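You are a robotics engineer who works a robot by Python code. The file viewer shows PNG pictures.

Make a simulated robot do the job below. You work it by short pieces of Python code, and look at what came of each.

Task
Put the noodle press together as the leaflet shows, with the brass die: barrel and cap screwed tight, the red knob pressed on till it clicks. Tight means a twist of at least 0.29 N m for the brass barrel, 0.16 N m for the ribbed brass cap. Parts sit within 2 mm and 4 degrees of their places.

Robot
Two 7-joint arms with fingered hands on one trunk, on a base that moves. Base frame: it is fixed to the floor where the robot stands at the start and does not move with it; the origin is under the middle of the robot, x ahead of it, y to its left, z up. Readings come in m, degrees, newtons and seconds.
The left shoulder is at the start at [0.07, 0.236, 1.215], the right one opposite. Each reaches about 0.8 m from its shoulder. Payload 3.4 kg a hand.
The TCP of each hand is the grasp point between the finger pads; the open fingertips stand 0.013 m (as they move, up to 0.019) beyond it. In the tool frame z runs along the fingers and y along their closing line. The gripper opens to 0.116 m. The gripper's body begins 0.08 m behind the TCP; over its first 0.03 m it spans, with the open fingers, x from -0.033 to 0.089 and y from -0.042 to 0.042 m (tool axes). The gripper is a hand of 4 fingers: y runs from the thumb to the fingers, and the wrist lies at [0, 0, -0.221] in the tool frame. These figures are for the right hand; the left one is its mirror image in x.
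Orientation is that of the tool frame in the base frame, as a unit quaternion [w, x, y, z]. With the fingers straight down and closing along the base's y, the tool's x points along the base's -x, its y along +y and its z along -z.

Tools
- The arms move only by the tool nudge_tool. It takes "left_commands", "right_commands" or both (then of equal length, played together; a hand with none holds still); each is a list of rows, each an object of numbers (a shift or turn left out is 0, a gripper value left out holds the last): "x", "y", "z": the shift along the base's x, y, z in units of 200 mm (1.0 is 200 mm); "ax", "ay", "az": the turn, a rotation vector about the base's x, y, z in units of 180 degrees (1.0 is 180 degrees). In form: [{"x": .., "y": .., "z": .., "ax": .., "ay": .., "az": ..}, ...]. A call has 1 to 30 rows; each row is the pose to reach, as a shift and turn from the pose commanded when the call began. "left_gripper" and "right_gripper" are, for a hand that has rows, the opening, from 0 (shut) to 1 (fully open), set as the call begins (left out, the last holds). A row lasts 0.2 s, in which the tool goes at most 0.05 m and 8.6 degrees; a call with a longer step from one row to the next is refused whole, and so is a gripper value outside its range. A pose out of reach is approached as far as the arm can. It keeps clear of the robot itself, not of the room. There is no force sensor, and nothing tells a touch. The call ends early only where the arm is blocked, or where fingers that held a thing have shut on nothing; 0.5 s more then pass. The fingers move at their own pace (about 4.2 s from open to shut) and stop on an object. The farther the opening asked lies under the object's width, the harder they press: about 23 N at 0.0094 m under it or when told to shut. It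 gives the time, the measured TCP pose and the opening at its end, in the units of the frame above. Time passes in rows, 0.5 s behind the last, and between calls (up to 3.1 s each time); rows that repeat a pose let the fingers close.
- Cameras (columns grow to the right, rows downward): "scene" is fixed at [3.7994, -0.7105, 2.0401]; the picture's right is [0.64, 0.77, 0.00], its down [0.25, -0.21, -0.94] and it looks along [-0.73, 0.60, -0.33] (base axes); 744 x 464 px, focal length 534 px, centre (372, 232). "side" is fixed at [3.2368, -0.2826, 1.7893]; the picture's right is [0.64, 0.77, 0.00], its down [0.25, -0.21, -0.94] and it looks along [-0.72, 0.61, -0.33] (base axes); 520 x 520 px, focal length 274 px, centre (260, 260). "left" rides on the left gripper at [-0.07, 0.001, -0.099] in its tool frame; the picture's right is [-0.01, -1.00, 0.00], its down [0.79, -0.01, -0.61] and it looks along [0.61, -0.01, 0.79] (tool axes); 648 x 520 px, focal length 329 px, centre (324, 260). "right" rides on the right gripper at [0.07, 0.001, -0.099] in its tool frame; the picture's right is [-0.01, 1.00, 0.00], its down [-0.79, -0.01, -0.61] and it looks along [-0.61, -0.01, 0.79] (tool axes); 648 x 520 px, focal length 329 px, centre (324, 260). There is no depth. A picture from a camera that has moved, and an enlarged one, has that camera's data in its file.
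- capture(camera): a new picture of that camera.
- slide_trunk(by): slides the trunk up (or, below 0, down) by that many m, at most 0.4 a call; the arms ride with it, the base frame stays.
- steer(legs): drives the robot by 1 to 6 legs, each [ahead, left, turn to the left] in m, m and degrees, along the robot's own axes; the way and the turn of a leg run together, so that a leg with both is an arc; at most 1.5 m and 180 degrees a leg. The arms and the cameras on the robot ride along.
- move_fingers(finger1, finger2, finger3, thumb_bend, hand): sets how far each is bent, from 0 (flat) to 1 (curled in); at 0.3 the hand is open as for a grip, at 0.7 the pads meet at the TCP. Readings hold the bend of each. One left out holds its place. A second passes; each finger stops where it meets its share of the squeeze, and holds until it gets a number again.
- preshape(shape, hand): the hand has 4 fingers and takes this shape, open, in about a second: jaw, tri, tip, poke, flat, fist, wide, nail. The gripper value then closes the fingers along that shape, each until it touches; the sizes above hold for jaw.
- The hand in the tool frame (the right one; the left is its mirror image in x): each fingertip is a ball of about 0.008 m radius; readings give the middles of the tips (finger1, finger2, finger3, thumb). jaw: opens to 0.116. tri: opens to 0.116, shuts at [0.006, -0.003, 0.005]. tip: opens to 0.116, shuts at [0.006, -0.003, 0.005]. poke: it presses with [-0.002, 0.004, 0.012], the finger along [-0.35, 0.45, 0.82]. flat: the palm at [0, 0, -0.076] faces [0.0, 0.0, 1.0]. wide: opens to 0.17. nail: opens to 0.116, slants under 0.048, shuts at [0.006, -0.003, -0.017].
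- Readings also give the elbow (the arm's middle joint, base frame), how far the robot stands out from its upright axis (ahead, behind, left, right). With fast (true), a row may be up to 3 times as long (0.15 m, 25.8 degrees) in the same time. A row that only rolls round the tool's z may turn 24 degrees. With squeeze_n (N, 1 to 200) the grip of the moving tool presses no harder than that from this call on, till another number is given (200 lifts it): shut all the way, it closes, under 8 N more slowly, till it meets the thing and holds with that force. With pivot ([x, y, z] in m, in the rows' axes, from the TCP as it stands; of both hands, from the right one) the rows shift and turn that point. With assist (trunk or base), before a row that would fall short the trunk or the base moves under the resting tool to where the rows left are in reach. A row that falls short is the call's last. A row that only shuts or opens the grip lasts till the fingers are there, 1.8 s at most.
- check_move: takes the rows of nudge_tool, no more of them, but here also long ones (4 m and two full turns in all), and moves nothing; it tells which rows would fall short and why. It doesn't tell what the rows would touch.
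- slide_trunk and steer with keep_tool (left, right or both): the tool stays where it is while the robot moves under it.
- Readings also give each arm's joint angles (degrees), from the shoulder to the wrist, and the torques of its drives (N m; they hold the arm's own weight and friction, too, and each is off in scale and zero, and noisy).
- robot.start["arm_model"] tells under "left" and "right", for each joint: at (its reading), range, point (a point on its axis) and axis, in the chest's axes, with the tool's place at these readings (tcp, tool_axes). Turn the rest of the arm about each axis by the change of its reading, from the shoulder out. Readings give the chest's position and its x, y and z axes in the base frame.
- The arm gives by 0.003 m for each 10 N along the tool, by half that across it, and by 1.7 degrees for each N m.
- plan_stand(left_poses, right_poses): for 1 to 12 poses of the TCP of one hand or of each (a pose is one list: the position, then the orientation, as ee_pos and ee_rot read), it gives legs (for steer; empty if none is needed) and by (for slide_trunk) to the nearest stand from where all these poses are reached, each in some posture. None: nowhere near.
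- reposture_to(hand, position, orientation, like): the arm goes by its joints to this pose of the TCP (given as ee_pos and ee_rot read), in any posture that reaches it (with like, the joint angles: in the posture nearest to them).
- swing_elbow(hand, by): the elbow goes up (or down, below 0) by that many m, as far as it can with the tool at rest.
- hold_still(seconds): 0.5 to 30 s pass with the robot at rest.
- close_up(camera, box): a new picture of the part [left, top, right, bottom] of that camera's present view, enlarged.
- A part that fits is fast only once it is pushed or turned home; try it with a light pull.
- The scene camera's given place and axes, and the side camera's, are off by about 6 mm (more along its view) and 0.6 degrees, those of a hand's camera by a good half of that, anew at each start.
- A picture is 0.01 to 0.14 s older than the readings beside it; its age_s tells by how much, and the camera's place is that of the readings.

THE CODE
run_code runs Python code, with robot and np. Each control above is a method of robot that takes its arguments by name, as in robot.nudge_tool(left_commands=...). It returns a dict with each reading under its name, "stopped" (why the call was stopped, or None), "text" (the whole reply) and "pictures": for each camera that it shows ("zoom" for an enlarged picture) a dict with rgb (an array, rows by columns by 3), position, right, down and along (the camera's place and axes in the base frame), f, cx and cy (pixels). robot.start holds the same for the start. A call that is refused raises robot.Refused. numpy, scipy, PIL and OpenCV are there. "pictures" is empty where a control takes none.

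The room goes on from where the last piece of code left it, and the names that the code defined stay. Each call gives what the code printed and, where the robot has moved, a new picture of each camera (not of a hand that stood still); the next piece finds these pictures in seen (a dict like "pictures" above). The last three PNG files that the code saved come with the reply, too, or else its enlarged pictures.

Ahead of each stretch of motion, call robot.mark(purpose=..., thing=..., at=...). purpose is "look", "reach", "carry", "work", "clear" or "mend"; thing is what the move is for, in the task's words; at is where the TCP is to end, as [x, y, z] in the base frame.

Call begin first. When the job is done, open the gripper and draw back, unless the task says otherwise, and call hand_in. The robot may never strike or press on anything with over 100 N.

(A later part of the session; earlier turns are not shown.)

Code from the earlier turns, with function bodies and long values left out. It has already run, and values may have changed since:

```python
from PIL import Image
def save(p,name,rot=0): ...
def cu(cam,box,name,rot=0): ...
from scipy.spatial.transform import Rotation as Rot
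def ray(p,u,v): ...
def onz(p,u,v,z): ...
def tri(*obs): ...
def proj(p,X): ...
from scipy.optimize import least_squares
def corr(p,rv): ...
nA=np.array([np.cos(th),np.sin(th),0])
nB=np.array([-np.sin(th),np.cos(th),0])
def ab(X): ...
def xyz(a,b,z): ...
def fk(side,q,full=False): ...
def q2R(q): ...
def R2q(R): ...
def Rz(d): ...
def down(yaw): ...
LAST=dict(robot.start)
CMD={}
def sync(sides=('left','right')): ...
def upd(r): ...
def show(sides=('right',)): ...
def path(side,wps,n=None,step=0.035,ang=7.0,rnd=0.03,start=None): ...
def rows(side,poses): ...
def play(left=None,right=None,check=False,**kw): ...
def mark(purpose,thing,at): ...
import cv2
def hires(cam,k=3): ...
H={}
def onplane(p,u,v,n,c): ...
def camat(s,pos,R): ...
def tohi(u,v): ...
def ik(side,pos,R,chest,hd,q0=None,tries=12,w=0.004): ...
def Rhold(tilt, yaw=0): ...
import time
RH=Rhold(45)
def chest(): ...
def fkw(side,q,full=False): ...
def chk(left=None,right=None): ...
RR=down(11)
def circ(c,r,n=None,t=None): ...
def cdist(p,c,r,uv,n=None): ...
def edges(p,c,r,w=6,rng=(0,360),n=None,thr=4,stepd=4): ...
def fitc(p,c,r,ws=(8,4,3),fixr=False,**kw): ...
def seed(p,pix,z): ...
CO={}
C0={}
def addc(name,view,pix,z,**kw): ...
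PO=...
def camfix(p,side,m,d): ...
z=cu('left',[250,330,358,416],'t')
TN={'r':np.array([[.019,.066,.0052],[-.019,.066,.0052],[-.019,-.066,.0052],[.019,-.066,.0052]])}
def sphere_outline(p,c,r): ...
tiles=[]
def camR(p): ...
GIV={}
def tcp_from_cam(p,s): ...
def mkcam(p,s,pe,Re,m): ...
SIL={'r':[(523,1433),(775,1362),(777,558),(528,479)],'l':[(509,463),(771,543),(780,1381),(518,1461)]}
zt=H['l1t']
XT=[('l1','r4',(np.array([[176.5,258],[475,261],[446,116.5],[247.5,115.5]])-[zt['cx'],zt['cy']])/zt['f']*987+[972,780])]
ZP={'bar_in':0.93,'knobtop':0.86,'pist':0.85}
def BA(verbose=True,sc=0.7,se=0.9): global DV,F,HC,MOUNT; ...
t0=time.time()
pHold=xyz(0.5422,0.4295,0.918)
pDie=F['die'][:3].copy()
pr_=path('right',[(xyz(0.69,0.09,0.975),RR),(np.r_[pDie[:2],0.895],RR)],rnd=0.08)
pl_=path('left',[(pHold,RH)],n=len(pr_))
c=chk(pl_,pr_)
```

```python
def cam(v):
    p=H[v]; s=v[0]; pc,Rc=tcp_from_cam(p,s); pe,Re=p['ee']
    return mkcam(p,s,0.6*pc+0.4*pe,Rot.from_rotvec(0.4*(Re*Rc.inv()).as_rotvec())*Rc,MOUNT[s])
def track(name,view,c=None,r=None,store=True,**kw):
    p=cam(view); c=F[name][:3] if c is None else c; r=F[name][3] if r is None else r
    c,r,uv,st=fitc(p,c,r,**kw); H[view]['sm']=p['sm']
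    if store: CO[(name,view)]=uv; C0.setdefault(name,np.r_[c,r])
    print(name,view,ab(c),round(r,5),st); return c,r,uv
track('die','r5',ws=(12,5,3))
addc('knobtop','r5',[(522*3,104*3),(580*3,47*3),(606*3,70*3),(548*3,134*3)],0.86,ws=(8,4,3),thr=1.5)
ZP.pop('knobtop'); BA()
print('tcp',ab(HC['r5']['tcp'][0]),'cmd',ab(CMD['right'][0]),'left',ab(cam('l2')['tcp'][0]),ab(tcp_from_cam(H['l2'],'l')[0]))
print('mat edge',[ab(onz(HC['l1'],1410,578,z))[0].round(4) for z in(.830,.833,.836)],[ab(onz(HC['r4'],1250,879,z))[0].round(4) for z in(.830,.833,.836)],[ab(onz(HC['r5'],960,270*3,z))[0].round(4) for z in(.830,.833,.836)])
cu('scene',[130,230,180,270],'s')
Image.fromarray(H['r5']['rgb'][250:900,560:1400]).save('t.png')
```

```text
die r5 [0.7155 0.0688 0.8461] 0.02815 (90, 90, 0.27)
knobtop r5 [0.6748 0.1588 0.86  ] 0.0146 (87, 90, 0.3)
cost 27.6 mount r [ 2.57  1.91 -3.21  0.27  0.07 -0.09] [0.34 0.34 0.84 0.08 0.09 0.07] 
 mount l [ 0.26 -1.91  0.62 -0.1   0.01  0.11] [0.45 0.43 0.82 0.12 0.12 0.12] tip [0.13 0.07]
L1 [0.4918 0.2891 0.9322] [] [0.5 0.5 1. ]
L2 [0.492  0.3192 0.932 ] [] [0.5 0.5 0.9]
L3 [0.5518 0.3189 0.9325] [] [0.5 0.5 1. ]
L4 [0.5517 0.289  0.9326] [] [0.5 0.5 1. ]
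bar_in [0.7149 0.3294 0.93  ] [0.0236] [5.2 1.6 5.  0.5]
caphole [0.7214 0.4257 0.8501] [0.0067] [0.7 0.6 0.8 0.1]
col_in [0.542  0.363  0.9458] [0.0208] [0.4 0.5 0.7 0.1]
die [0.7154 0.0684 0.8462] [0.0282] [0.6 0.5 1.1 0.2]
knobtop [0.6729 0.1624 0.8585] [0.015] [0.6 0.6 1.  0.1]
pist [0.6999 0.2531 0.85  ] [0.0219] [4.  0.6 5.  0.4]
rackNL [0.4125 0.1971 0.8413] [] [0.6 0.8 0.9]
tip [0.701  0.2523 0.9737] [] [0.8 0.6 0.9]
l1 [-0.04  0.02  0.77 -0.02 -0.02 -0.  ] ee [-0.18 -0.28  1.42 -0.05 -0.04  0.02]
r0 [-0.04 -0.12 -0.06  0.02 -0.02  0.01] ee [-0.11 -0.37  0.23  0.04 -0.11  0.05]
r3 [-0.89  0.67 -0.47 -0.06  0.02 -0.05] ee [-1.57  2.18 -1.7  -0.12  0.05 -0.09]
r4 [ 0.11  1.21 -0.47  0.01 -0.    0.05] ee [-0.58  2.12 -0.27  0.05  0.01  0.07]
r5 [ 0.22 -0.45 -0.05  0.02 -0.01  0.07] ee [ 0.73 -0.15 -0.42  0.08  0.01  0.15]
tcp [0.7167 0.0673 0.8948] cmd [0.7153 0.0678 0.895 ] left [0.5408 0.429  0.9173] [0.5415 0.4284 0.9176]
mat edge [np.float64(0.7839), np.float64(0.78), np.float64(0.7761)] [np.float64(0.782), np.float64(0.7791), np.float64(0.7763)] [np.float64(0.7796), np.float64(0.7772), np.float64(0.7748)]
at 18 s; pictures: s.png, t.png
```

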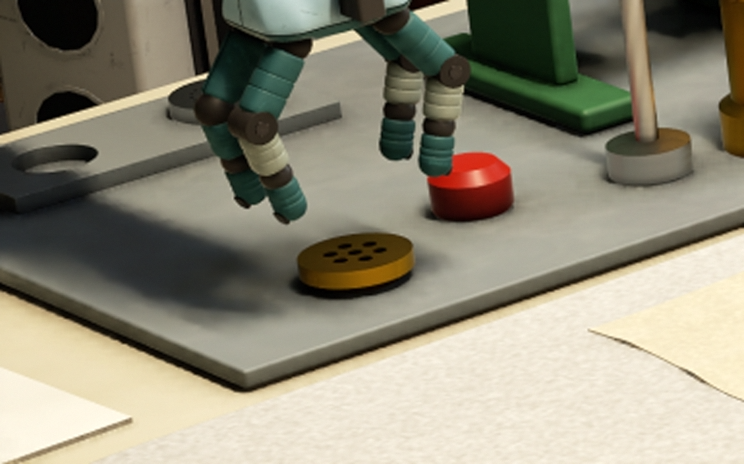

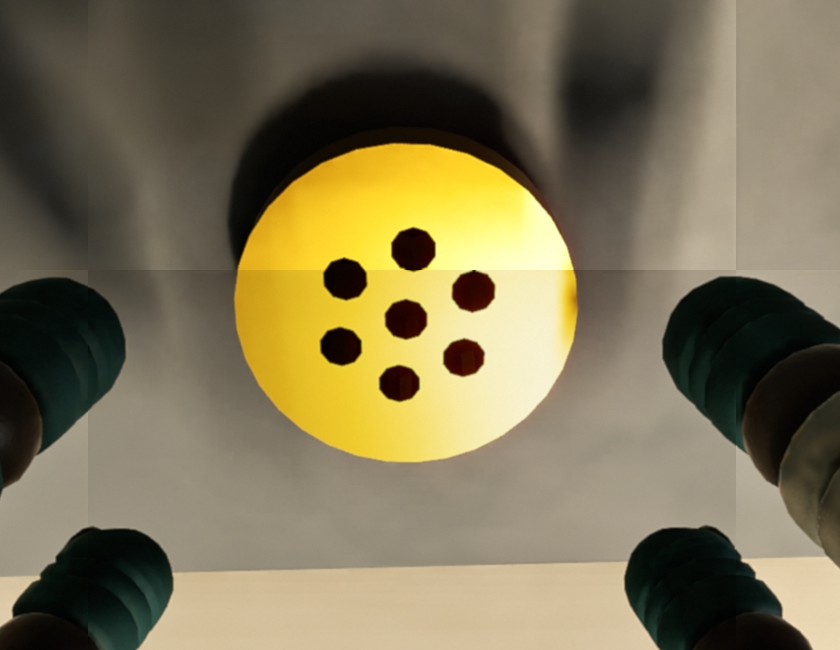

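```python
off=HC['r5']['tcp'][0]-CMD['right'][0]
g=np.r_[F['die'][:2],0.8475]-off
pr_=path('right',[(g,RR)],n=5); pl_=path('left',[(pHold+0.001*nA+[0,0,0.001],RH)],n=5)
r=play(left=pl_,right=pr_,left_gripper=0.0,squeeze_n=16)
r=play(right=[CMD['right']],right_gripper=0.0,squeeze_n=10)
print(LAST['right_fingertips'],LAST['left_fingertips'],LAST['left_grip_width'])
H['r6']=hires('right'); H['l3']=hires('left')
c,rr,_=track('die','r6',ws=(12,5,3),store=False); pe,Re=cam('r6')['tcp']; print('die in tool',Re.inv().apply(c-pe))
cu('scene',[135,205,215,265],'s')
```

```text
t 19.8 stopped None
left [0.4349 0.5391 0.9171] err mm [-0.6  0.7 -1.9] rot err [-0.21  0.04  0.2 ] w 0.101 
  q [69.5, -12.0, -66.0, 49.7, -84.6, 73.5, 27.8] 
  tq [11.12, -3.25, 3.67, 3.39, 0.56, -1.68, -0.06]
right [0.6831 0.2237 0.8468] err mm [ 1.7 -0.5 -0.9] rot err [0.23 0.02 0.14] w 0.0643 
  q [84.2, 68.6, -96.5, 45.7, 97.0, -79.8, -87.9] 
  tq [9.71, 1.23, 4.13, -1.64, -0.02, -0.03, -0.14]
t 21.4 stopped None
right [0.6831 0.2232 0.8469] err mm [ 1.7 -1.  -0.8] rot err [ 0.24 -0.09  0.14] w 0.0393 
  q [84.2, 68.7, -96.5, 45.7, 97.0, -79.7, -88.0] 
  tq [9.95, 1.18, 4.29, -0.84, 0.05, 0.14, -0.08]
[[0.0188, 0.0278, 0.0043], [-0.0193, 0.0291, 0.0057], [-0.0193, -0.0275, 0.0037], [0.0183, -0.0259, 0.0038]] [[-0.0184, 0.0518, 0.0046], [0.0183, 0.0557, 0.0047], [0.0187, -0.0559, 0.0048], [-0.0199, -0.0545, 0.0059]] 0.0996
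die r6 [0.7168 0.0677 0.8462] 0.0282 (68, 80, 0.46)
die in tool [-0.0021  0.0003  0.001 ]
at 21 s; pictures: scene, right, left, side, s.png
```

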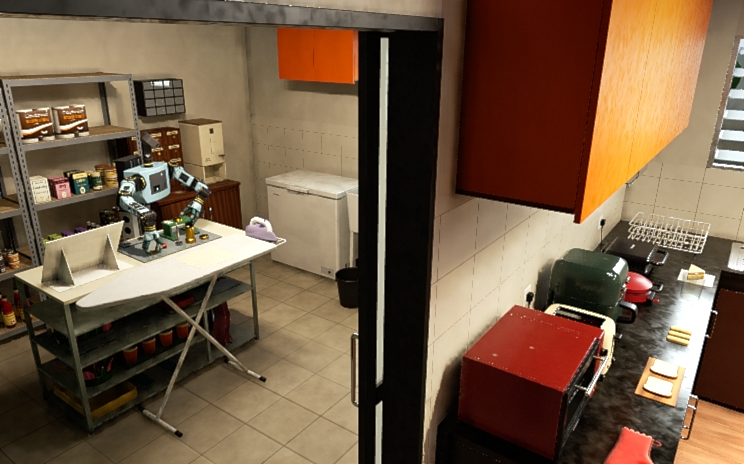

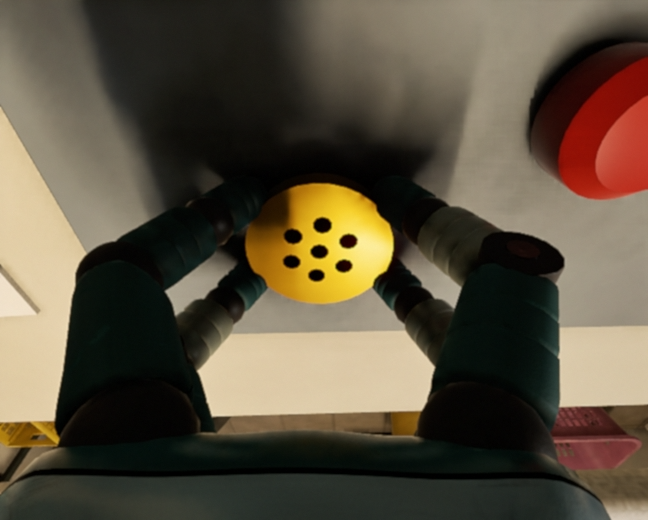

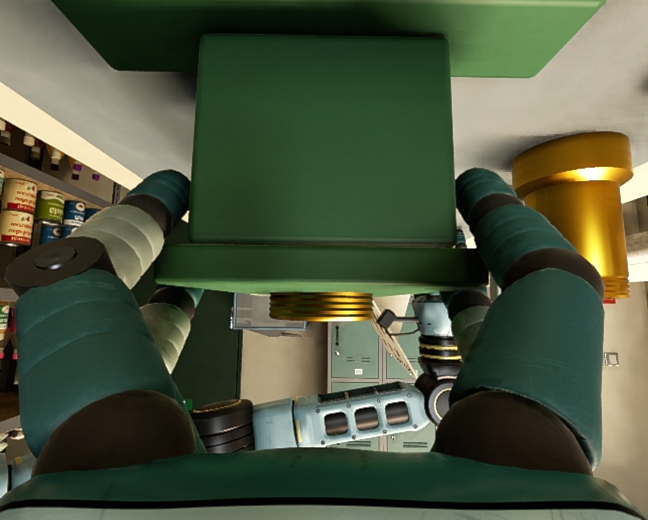

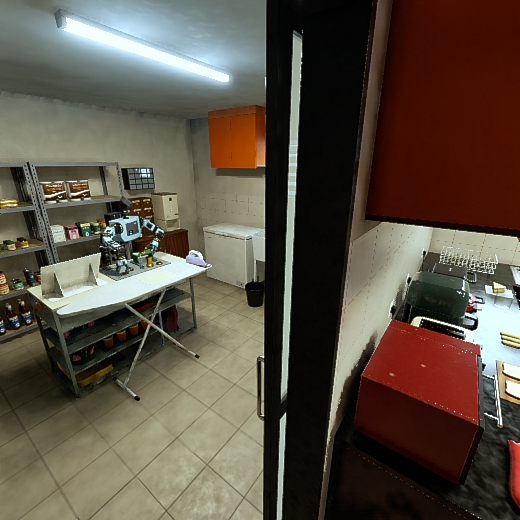

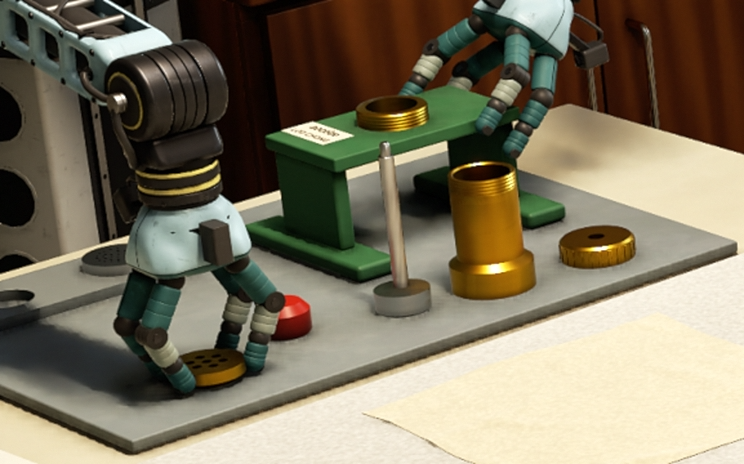

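```python
COL=F['col_in'][:3].copy()
dt=np.array([-0.0018,0.0003,0.001])
hov=np.r_[COL[:2],0.967]-RR.apply(dt)
mark('carry','brass die',np.r_[hov[:2],0.955])
p0=CMD['right'][0]
pr_=path('right',[(p0+[0,0,0.07],RR),(xyz(0.60,0.19,1.0),RR),(np.r_[hov[:2],0.995],RR),(hov,RR)],rnd=0.05,step=0.03)
r=play(right=pr_)
H['r7']=hires('right'); H['l4']=hires('left')
print(LAST['right_fingertips'])
def crop(v,box,name,gam=0.8,rot=True,draw=(),camv=None,scale=1):
    im=(255*(H[v]['rgb']/255.)**gam).astype(np.uint8)[box[1]:box[3],box[0]:box[2]].copy()
    if scale!=1: im=cv2.resize(im,None,fx=scale,fy=scale,interpolation=cv2.INTER_CUBIC)
    for X in draw:
        U=(proj(camv or cam(v),X)-box[:2])*scale-0.5
        for u in U[::2]: cv2.circle(im,(int(u[0]*8),int(u[1]*8)),6,(255,0,255),-1,cv2.LINE_AA,3)
    Image.fromarray(im).save(name+'.png')
crop('l4',[660,800,1280,1200],'a',scale=1.5); crop('r7',[640,380,1280,960],'b')
```

```text
t 25.5 stopped None
right [0.4491 0.4723 0.9672] err mm [ 1.9 -0.3 -0.8] rot err [0.11 0.01 0.14] w 0.0382 
  q [102.1, 70.3, -93.4, 115.7, 96.9, -95.1, -19.0] 
  tq [9.36, -1.19, 6.21, -0.89, 0.06, 0.05, -0.09]
[[0.0188, 0.0278, 0.0043], [-0.0193, 0.0291, 0.0057], [-0.0194, -0.0283, 0.0049], [0.0183, -0.0259, 0.0038]]
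at 26 s; pictures: scene, right, side, a.png, b.png
```

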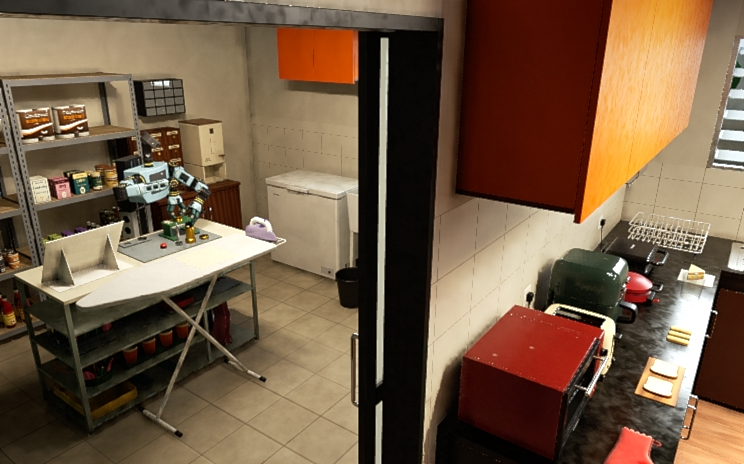

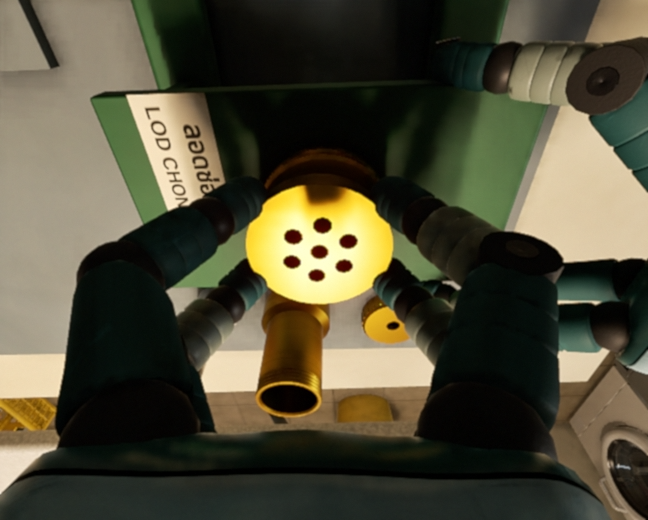

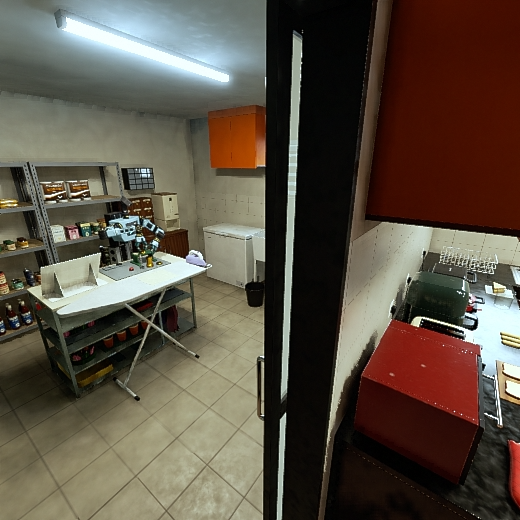

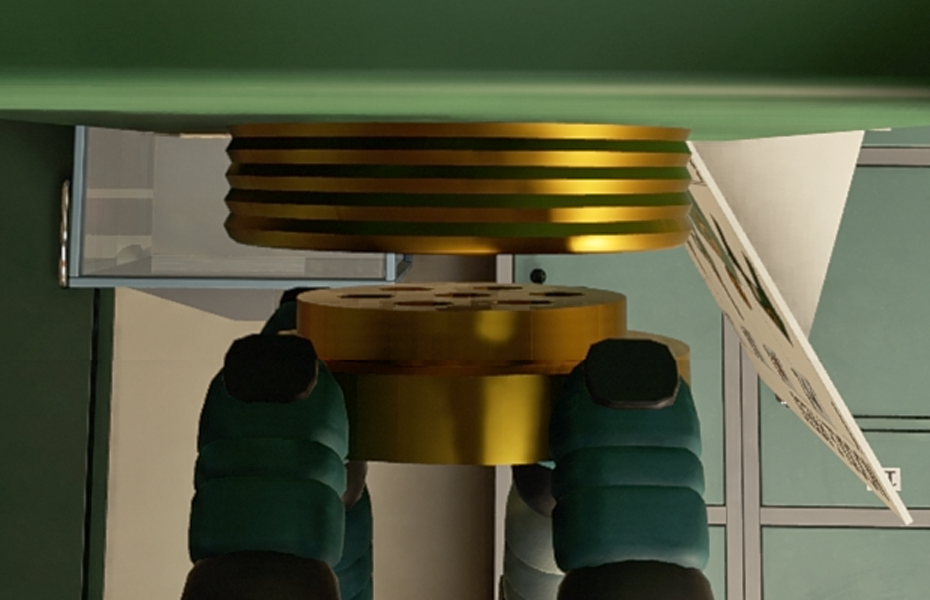

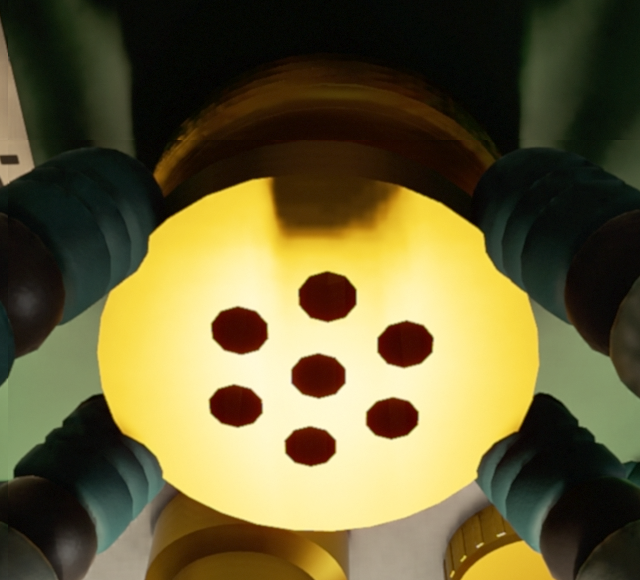

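```python
def corner(v,uv,w=6):
    g=cv2.cvtColor(H[v]['rgb'],cv2.COLOR_RGB2GRAY); c=np.float32([[uv]])-0.5
    cv2.cornerSubPix(g,c,(w,w),(-1,-1),(3,40,0.01)); return tuple(c[0,0]+0.5)
for k in list(PO):
    if k[0][0]=='L': 
        n=corner(k[1],PO[k],4); 
        if np.hypot(*(np.array(n)-PO[k]))<2.5: PO[k]=n
PO[('L1','r7')]=corner('r7',(126*3,95*3),8); PO[('L2','r7')]=corner('r7',(205*3,93*3),8); print(PO[('L1','r7')],PO[('L2','r7')],proj(cam('r7'),np.array([F['L1'],F['L2']])))
addc('bar_in','r7',[(260*3,399*3),(289*3,385*3),(318*3,399*3),(289*3,414*3)],0.93,ws=(4,2))
track('caphole','r7',ws=(6,3)); ZP.pop('bar_in')
BA()
p=HC['r7']; p['sm']=H['r7']['sm']
def fit_known_r(p,c,r,**kw):
    c2,r2,uv,st=fitc(p,c,r,**kw); o=np.array(p['position']); return o+(c2-o)*r/r2,st
pe,Re=p['tcp']; cd,st=fit_known_r(p,pe+Re.apply(dt),F['die'][3],ws=(8,4,3)); print('die',ab(cd),st,'in tool',Re.inv().apply(cd-pe),'col',ab(F['col_in'][:3]))
cc=F['col_in'][:3]
crop('r7',[760,400,1180,620],'b',gam=0.5,scale=2.5,camv=p,draw=[circ(cc,0.0275),circ(cc,F['col_in'][3]),circ(cc-[0,0,0.013],0.029)])
```

```text
(np.float32(378.28683), np.float32(286.13602)) (np.float32(611.6211), np.float32(278.00244)) [[370.119  285.589 ]
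 [606.0269 277.9585]]
bar_in r7 [0.7123 0.3284 0.93  ] 0.0231 (90, 90, 0.25)
caphole r7 [0.7207 0.426  0.8501] 0.00649 (90, 90, 0.13)
cost 31.6 mount r [ 2.67  1.85 -3.44  0.26  0.07 -0.09] [0.33 0.33 0.82 0.07 0.08 0.07] 
 mount l [ 0.15 -1.91  0.38 -0.1   0.01  0.11] [0.45 0.42 0.81 0.12 0.12 0.11] tip [0.22 0.01]
L1 [0.4918 0.2893 0.932 ] [] [0.4 0.5 0.9]
L2 [0.4919 0.3193 0.932 ] [] [0.4 0.4 0.9]
L3 [0.5521 0.3192 0.9321] [] [0.5 0.5 0.9]
L4 [0.552  0.2891 0.9322] [] [0.5 0.5 0.9]
bar_in [0.7134 0.3295 0.9315] [0.0234] [0.8 0.5 0.9 0.1]
caphole [0.7215 0.426  0.85  ] [0.0067] [0.6 0.5 0.8 0. ]
col_in [0.542  0.3632 0.9457] [0.0208] [0.4 0.4 0.7 0.1]
die [0.7155 0.0684 0.8462] [0.0282] [0.6 0.5 1.  0.2]
knobtop [0.6728 0.1625 0.8586] [0.015] [0.5 0.5 0.9 0.1]
pist [0.6999 0.2532 0.85  ] [0.022] [4.  0.5 5.  0.4]
rackNL [0.4125 0.1971 0.8412] [] [0.6 0.8 0.9]
tip [0.7011 0.2524 0.9737] [] [0.7 0.6 0.9]
l1 [-0.06  0.1   0.7  -0.02 -0.02 -0.  ] ee [-0.18 -0.28  1.42 -0.05 -0.04  0.02]
r0 [-0.03 -0.19 -0.17  0.01 -0.02  0.01] ee [-0.11 -0.37  0.23  0.04 -0.11  0.05]
r3 [-0.8   0.84 -0.65 -0.04  0.03 -0.04] ee [-1.57  2.18 -1.7  -0.12  0.05 -0.09]
r4 [ 0.09  1.39 -0.5  -0.    0.01  0.05] ee [-0.58  2.12 -0.27  0.05  0.01  0.07]
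r5 [ 0.27 -0.43 -0.11  0.02 -0.01  0.07] ee [ 0.73 -0.15 -0.42  0.08  0.01  0.15]
r7 [ 0.51 -0.14  0.19  0.02  0.03  0.06] ee [ 1.66  0.66 -0.69  0.02  0.15  0.13]
die [0.5429 0.3617 0.9671] (65, 77, 0.48) in tool [-0.0023  0.0003  0.001 ] col [0.542  0.3632 0.9457]
at 26 s; pictures: b.png
```

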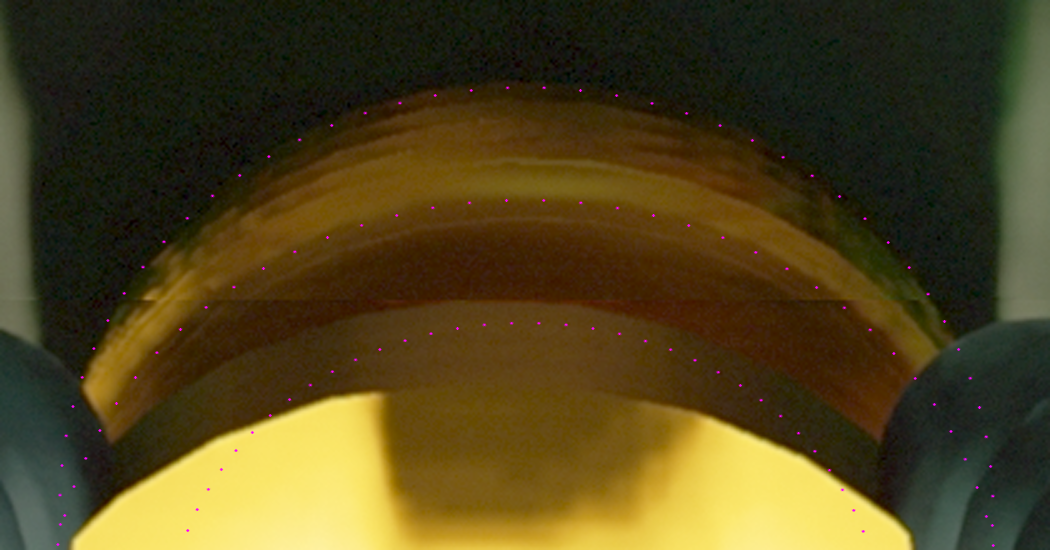

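```python
p0=CMD['right'][0]; d=xyz(-0.0005,0.0013,0)
pr_=[(p0+d*f+[0,0,-z],RR) for f,z in((0.7,0.002),(1,0.005),(1,0.008),(1,0.011),(1,0.0135))]
r=play(right=pr_)
H['l5']=hires('left'); crop('l5',[660,800,1280,1200],'a',scale=1.5)
cu('scene',[150,195,210,245],'s')
```

```text
t 27.0 stopped None
right [0.4472 0.4737 0.9555] err mm [ 0.7 -0.1  1. ] rot err [ 0.24 -0.09  0.14] w 0.0384 
  q [100.6, 70.5, -94.0, 116.3, 95.5, -93.4, -18.7] 
  tq [8.69, -1.77, 6.0, -1.55, 0.05, -0.03, -0.15]
at 27 s; pictures: scene, right, side, a.png, s.png
```

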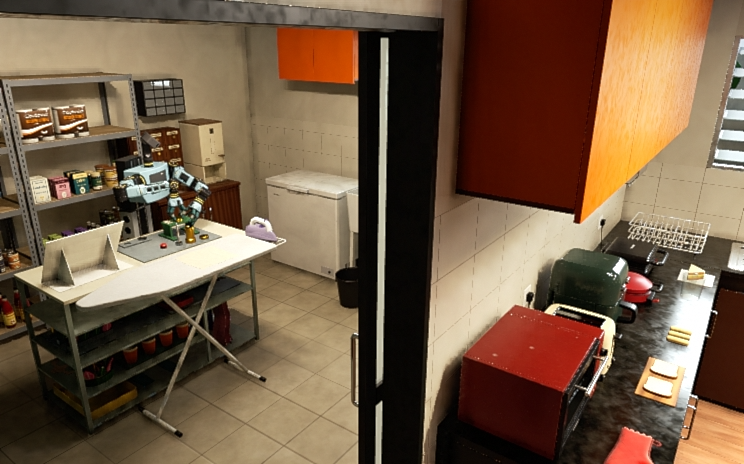

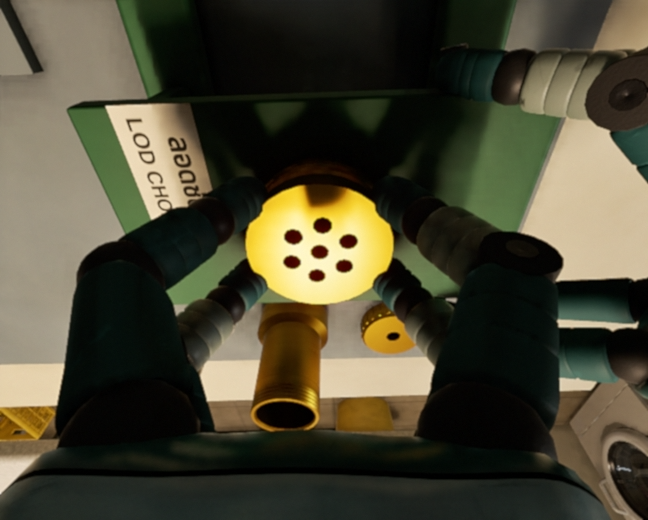

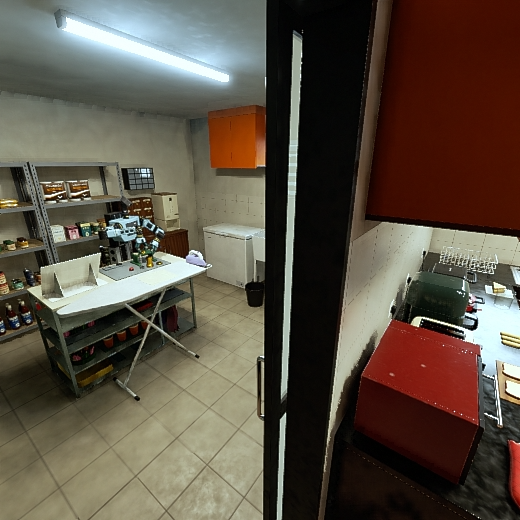

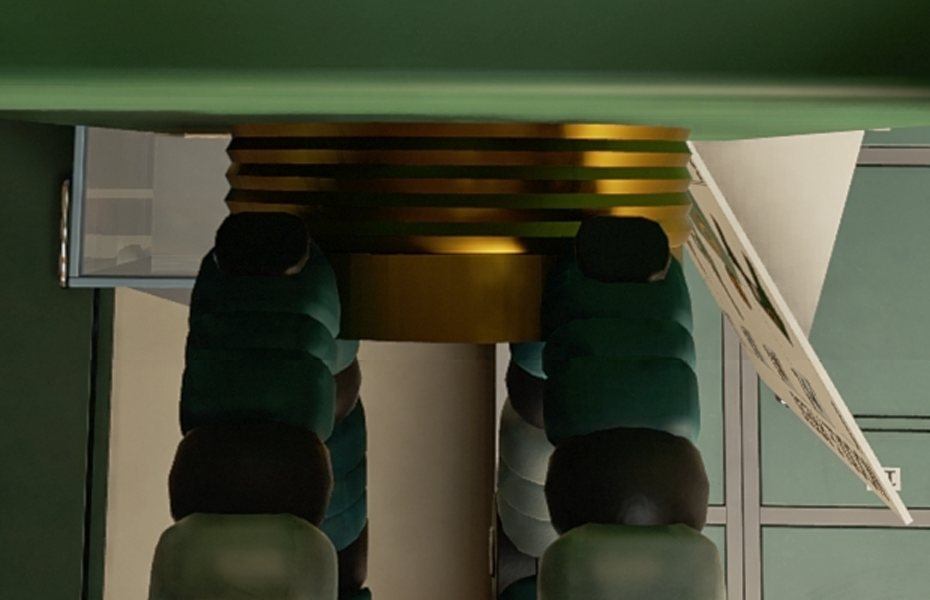

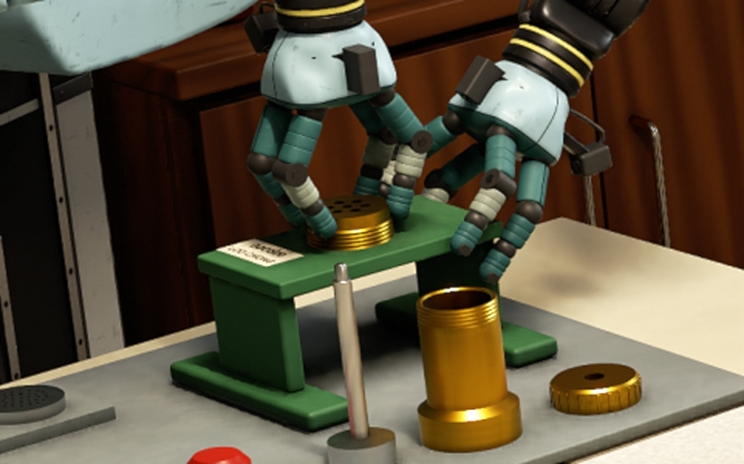

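```python
OFF=np.array([0.0013,-0.0003,-0.0003])
BAR=F['bar_in'][:3].copy(); gB=np.r_[BAR[:2],0.914]-OFF; RB=down(85)
p0=CMD['right'][0]
pr_=path('right',[(p0+[0,0,0.045],down(16)),(np.r_[gB[:2],1.0],down(82)),(gB,RB)],rnd=0.04,step=0.03)
c=chk(right=pr_); print(len(pr_),c)
def hand_clear(poses,X,w=0.062):
    m=1
    for p,R in poses:
        q=R.inv().apply(X-p)
        for lo,hi in(([-.03,-w,-.08],[.03,w,.014]),([-.045,-.045,-.13],[.092,.045,-.08])):
            m=min(m,np.linalg.norm(np.maximum(0,np.maximum(lo-q,q-hi)),axis=-1).min())
    return round(float(m),4)
rod=np.array([np.r_[F['tip'][:2],z] for z in np.linspace(0.85,0.974,12)])
print(hand_clear(pr_,rod,0.072))
if c.startswith('every') and hand_clear(pr_,rod,0.072)>0.012:
    mark('clear','brass die',p0+[0,0,0.045])
    r=play(right=[CMD['right']],right_gripper=0.56)
    mark('reach','brass barrel',gB)
    r=play(right=pr_)
    H['r8']=hires('right'); p=cam('r8'); pe,Re=p['tcp']
    cb,st=fit_known_r(p,BAR,F['bar_in'][3],ws=(14,5,3)); print(ab(cb),st,'in tool',Re.inv().apply(cb-pe))
    H['l6']=hires('left'); crop('l6',[660,800,1280,1100],'a',scale=1.5)
```

```text
16 every row is in reach
0.0203
t 28.2 stopped None
right [0.4474 0.4735 0.954 ] err mm [ 0.9 -0.3 -0.5] rot err [ 0.24 -0.09  0.25] w 0.065 
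  q [100.5, 70.4, -94.1, 116.3, 95.5, -93.3, -18.6] 
  tq [8.88, -1.18, 5.71, -1.16, 0.03, 0.01, -0.09]
t 32.0 stopped None
right [0.6215 0.476  0.9146] err mm [-0.7 -2.6  0.3] rot err [0.1  0.4  0.22] w 0.065 
  q [92.9, 52.0, -94.2, 66.1, 92.8, -89.0, -124.6] 
  tq [12.81, -0.12, 5.45, -0.84, -0.01, 0.05, -0.08]
[0.7137 0.3285 0.9332] (87, 87, 0.28) in tool [-0.0008 -0.0018 -0.0176]
at 32 s; pictures: scene, right, side, a.png
```

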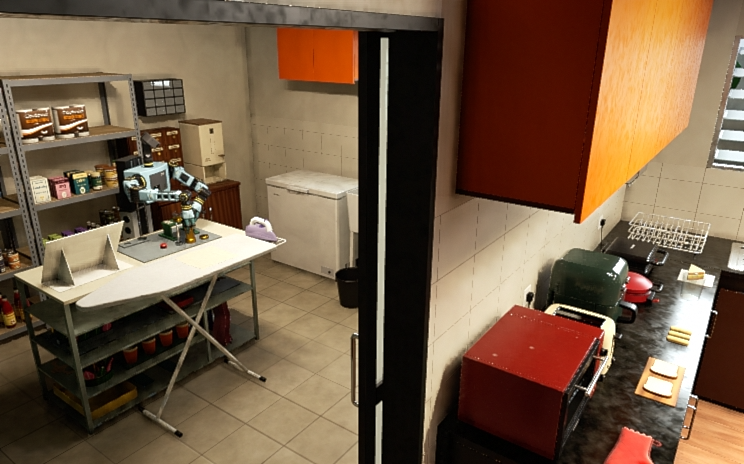

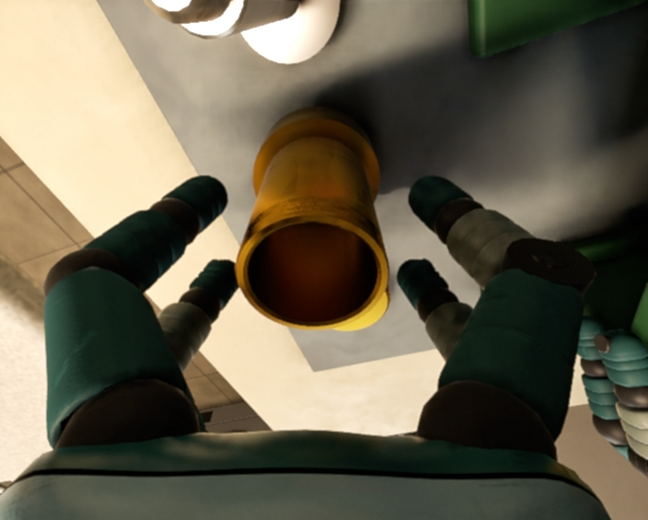

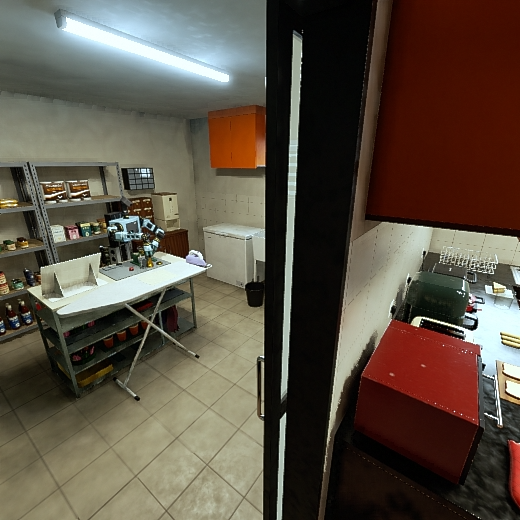

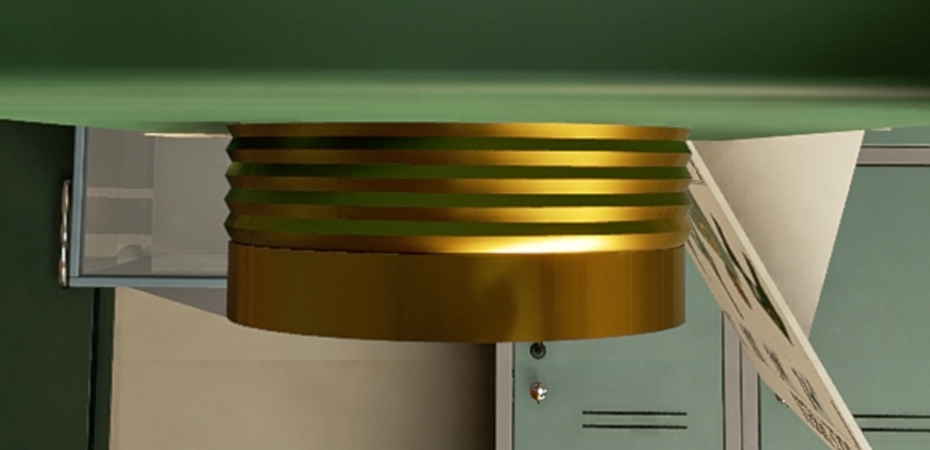

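```python
g=CMD['right'][0]+RB.apply([-0.0009,-0.0018,0])
r=play(right=[(g,RB)]*3,right_gripper=0.0,squeeze_n=16)
print(LAST['right_fingertips'])
H['r9']=hires('right'); p=cam('r9'); pe,Re=p['tcp']
cb,st=fit_known_r(p,BAR,F['bar_in'][3],ws=(14,5,3)); bt=Re.inv().apply(cb-pe); print(ab(cb),st,'in tool',bt)
RS=down(152)
hov=np.r_[COL[:2],0.914+(0.9537-0.833)+0.007]-RS.apply([bt[0],bt[1],0])-[0.0005,-0.0008,0]
pr_=path('right',[(np.r_[g[:2],1.02],down(100)),(np.r_[0.75*g[:2]+0.25*hov[:2],1.065],down(115)),(np.r_[hov[:2],1.065],down(150)),(hov,RS)],rnd=0.03,step=0.03)
print(len(pr_),chk(right=pr_),hand_clear(pr_,rod,0.06)); print(np.array([ab(x[0]) for x in pr_]))
```

```text
t 33.3 stopped None
right [0.6231 0.4771 0.915 ] err mm [-1.  -2.2  0.7] rot err [0.1  0.4  0.22] w 0.0355 
  q [92.9, 51.6, -94.2, 65.1, 92.8, -89.0, -125.1] 
  tq [13.22, -0.15, 5.27, -1.05, 0.04, -0.04, -0.09]
[[0.0191, 0.0273, 0.0052], [-0.0192, 0.0281, 0.0049], [-0.0194, -0.0266, 0.0051], [0.0191, -0.0256, 0.0053]]
[0.7134 0.3292 0.9316] (52, 81, 0.55) in tool [-0.0014  0.0007 -0.0163]
13 every row is in reach 0.0336
[[0.7142 0.3304 0.9276]
 [0.7142 0.3304 0.9528]
 [0.7142 0.3304 0.9824]
 [0.7123 0.3308 1.0111]
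 [0.6995 0.3332 1.0349]
 [0.6799 0.337  1.0547]
 [0.6572 0.3414 1.0643]
 [0.6321 0.3463 1.065 ]
 [0.6068 0.3512 1.065 ]
 [0.5815 0.3561 1.065 ]
 [0.5573 0.3608 1.0638]
 [0.5452 0.3632 1.0528]
 [0.5432 0.3635 1.0417]]
at 33 s; pictures: scene, right, side, 241_zoom.png, 242_zoom.png, 243_zoom.png
```

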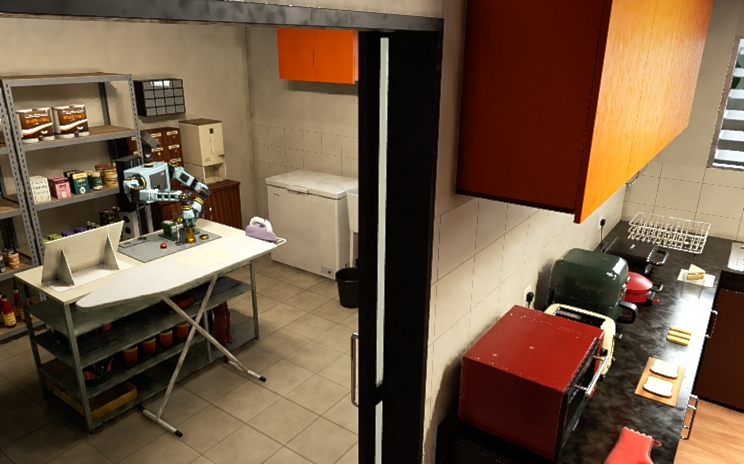

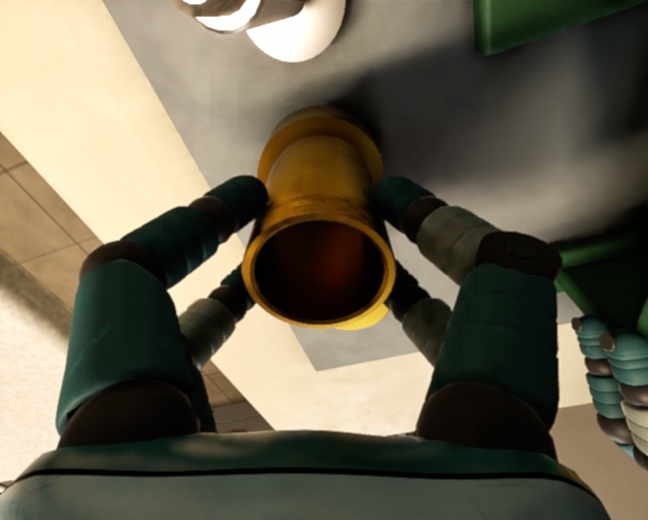

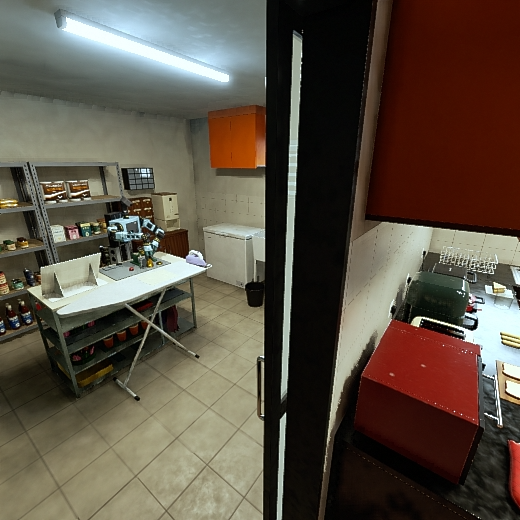

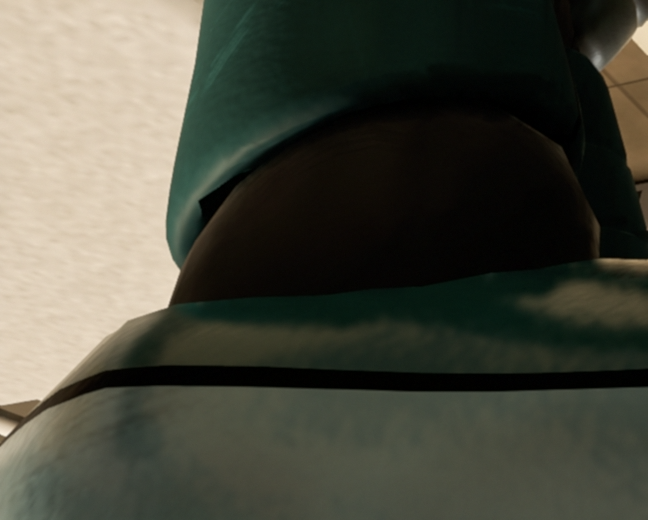

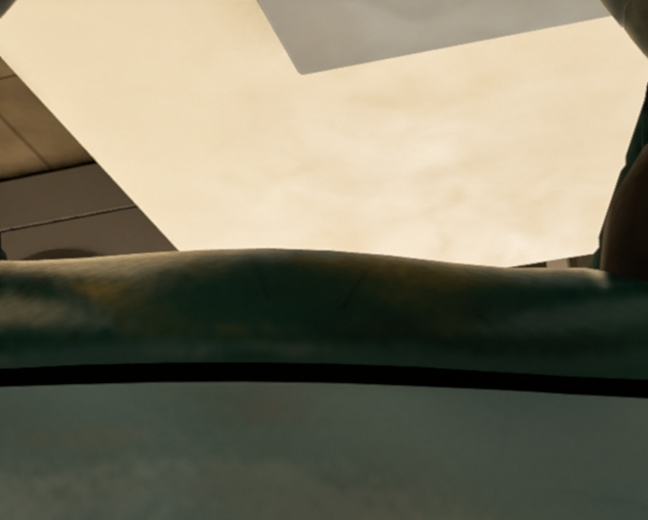

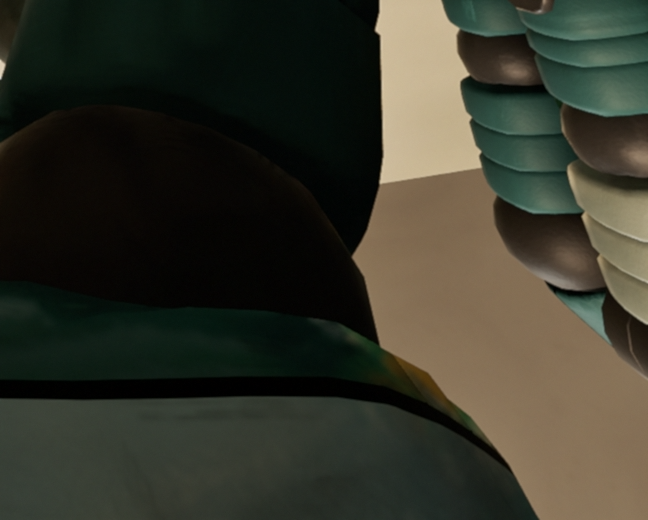

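```python
pr_=path('right',[(np.r_[g[:2],1.02],down(100)),(np.r_[0.75*g[:2]+0.25*hov[:2],1.065],down(115)),(np.r_[hov[:2],1.065],down(150)),(hov,RS)],rnd=0.03,step=0.03,n=16)
mark('carry','brass barrel',hov-[0,0,0.018])
r=play(right=pr_); print(LAST['right_fingertips'])
H['r10']=hires('right'); H['l7']=hires('left')
crop('l7',[660,850,1280,1360],'a',scale=1.5); crop('r10',[640,240,1280,1020],'b',gam=0.7)
cu('scene',[150,190,210,240],'s')
```

```text
t 37.0 stopped None
right [0.4507 0.4734 1.0425] err mm [ 0.7 -0.7  0.8] rot err [0.03 0.11 0.12] w 0.0338 
  q [107.3, 66.5, -86.5, 109.7, 103.4, -105.5, -160.3] 
  tq [11.06, -3.01, 7.28, -2.44, -0.14, 0.18, -0.13]
[[0.0189, 0.0241, 0.0039], [-0.0194, 0.0252, 0.0042], [-0.019, -0.025, 0.0045], [0.0187, -0.0225, 0.004]]
at 37 s; pictures: scene, right, side, a.png, b.png, s.png
```

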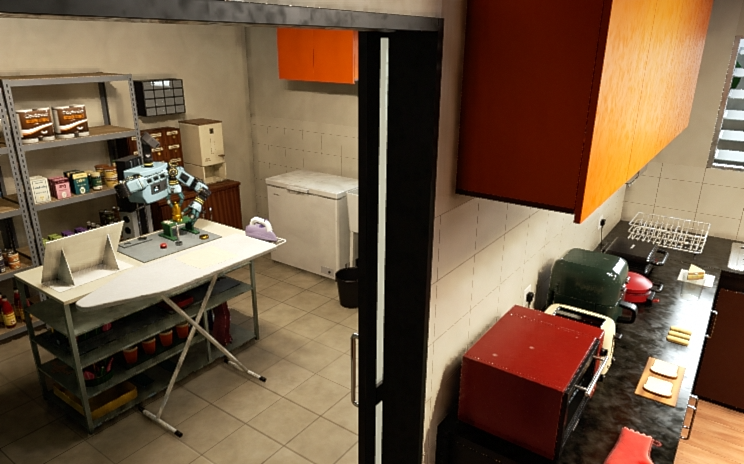

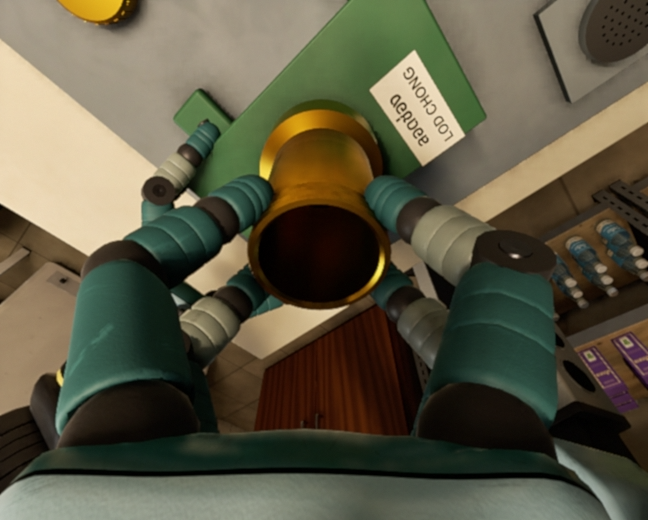

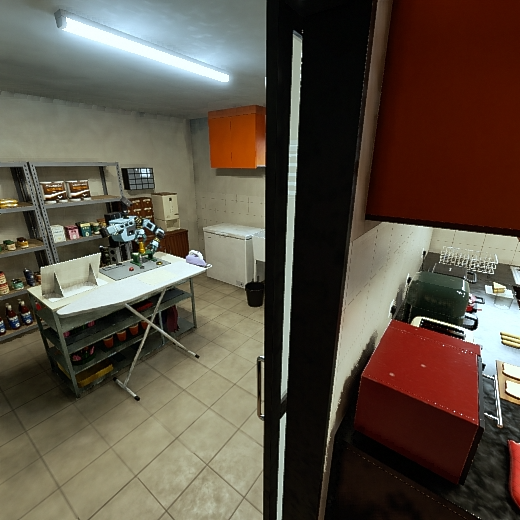

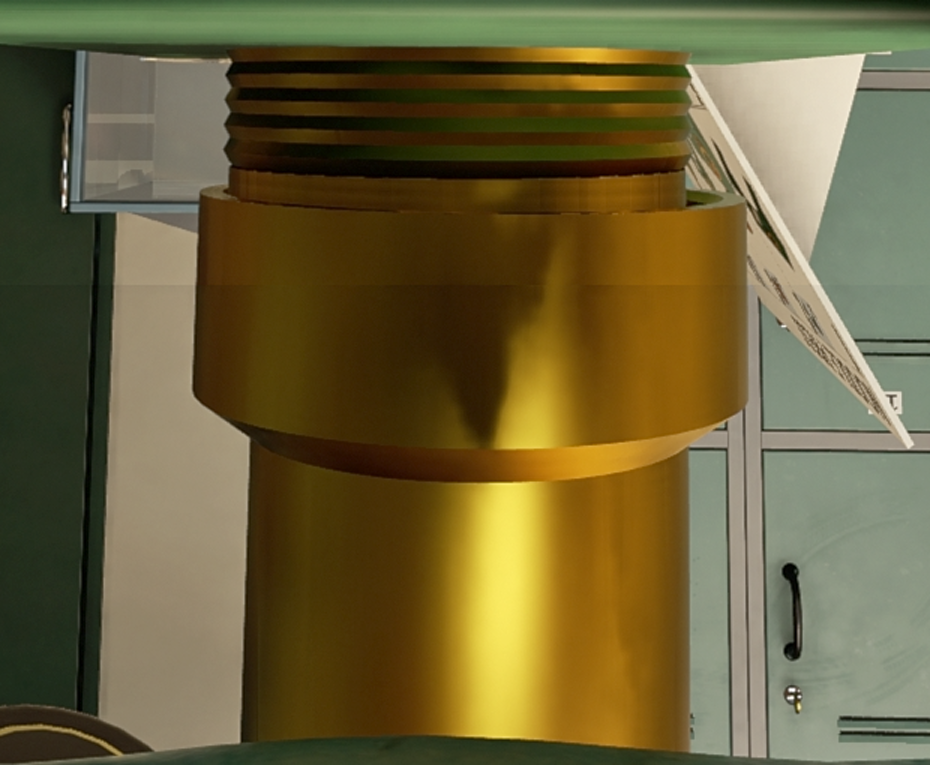

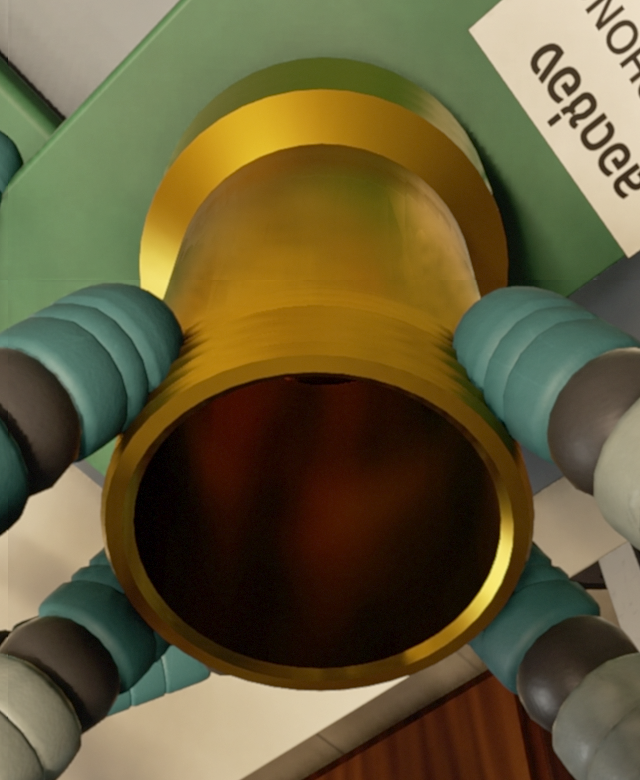

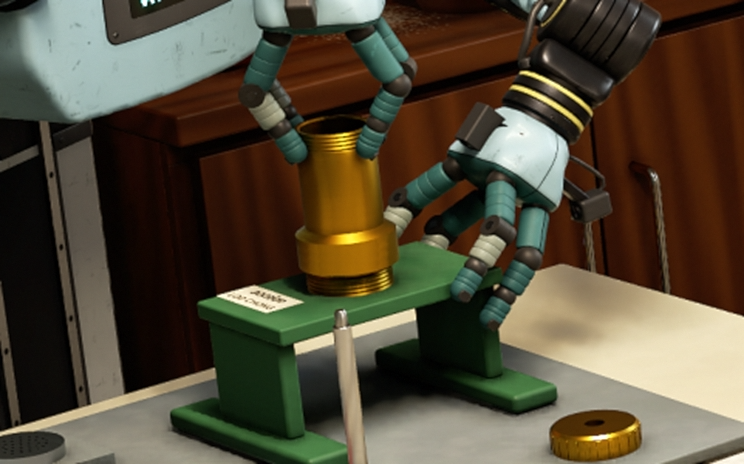

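```python
def locate(v,pts={},circs={}):
    p=cam(v); pe,Re=p['tcp']; s=v[0]
    def mk(x): return mkcam(H[v],s,pe+x[:3]/1e3,Rot.from_rotvec(np.radians(x[3:]))*Re,MOUNT[s])
    def f(x):
        c=mk(x); o=[x/np.array([.7,.7,.7,.08,.08,.08])]
        for n,uv in pts.items(): o.append((proj(c,F[n][:3])-uv)/1.0)
        for n,uv in circs.items(): o.append(cdist(c,F[n][:3],F[n][3],uv)/0.8*np.sqrt(4/len(uv)))
        return np.concatenate(o)
    r=least_squares(f,np.zeros(6)); print('loc',r.x.round(2),'cost',round(r.cost,1)); return mk(r.x)
def labels(v,names=('L1','L2','L3','L4')): 
    return {n:corner(v,corner(v,proj(cam(v),F[n]),10),4) for n in names}
p=locate('r10',labels('r10')); pe,Re=p['tcp']; print('tcp',ab(pe),'cmd',ab(CMD['right'][0]))
c,rr=seed(p,[(640+134,240+515),(640+320,240+373),(640+501,240+515),(640+318,240+668)],1.048)
ct,st=fit_known_r(p,np.array(p['position'])+(c-p['position'])*F['bar_in'][3]/rr,F['bar_in'][3],ws=(4,3)); print('top',ab(ct),st,'tool',Re.inv().apply(ct-pe))
for nm,pix,zz in(('nut top',[(140,260),(200,135),(325,89),(460,145),(508,265)],ct[2]-0.0985+0.025),('tube foot',[(195,225),(245,165),(325,145),(410,170),(465,245)],ct[2]-0.0985+0.031)):
    c,rr=seed(p,np.array(pix)+[640,240],zz); c,rr,uv,st=fitc(p,c,rr,ws=(4,3),rng=(152+180-12.7-75,152+180-12.7+75),thr=1.5); print(nm,ab(c),rr,st,'tool',Re.inv().apply(c-pe))
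L=cam('l7')
def la(u,v): return ab(onplane(L,660+u/1.5,850+v/1.5,nB,0.3632))
print('die',la(458,175),'nut bottom',la(472.5,198),'nut top',la(470.5,397),'tube',la(467,730))
crop('r9',[640,240,1280,1020],'b',gam=0.6,scale=0.6)
```

```text
loc [-0.75  0.16 -0.23  0.01  0.01 -0.01] cost 1.1
tcp [0.5443 0.3634 1.042 ] cmd [0.5432 0.3635 1.0417]
top [0.5411 0.3659 1.0435] (69, 84, 0.26) tool [-0.004   0.0001 -0.0015]
nut top [0.5432 0.3639 0.97  ] 0.03398458877271689 (37, 38, 0.29) tool [-0.0009  0.0003  0.072 ]
tube foot [0.5434 0.3637 0.976 ] 0.026805930269757302 (38, 38, 0.22) tool [-0.0007  0.0003  0.066 ]
die [0.5424 0.3632 0.9468] nut bottom [0.5442 0.3632 0.9496] nut top [0.5441 0.3632 0.9734] tube [0.5439 0.3632 1.0116]
at 37 s; pictures: b.png
```

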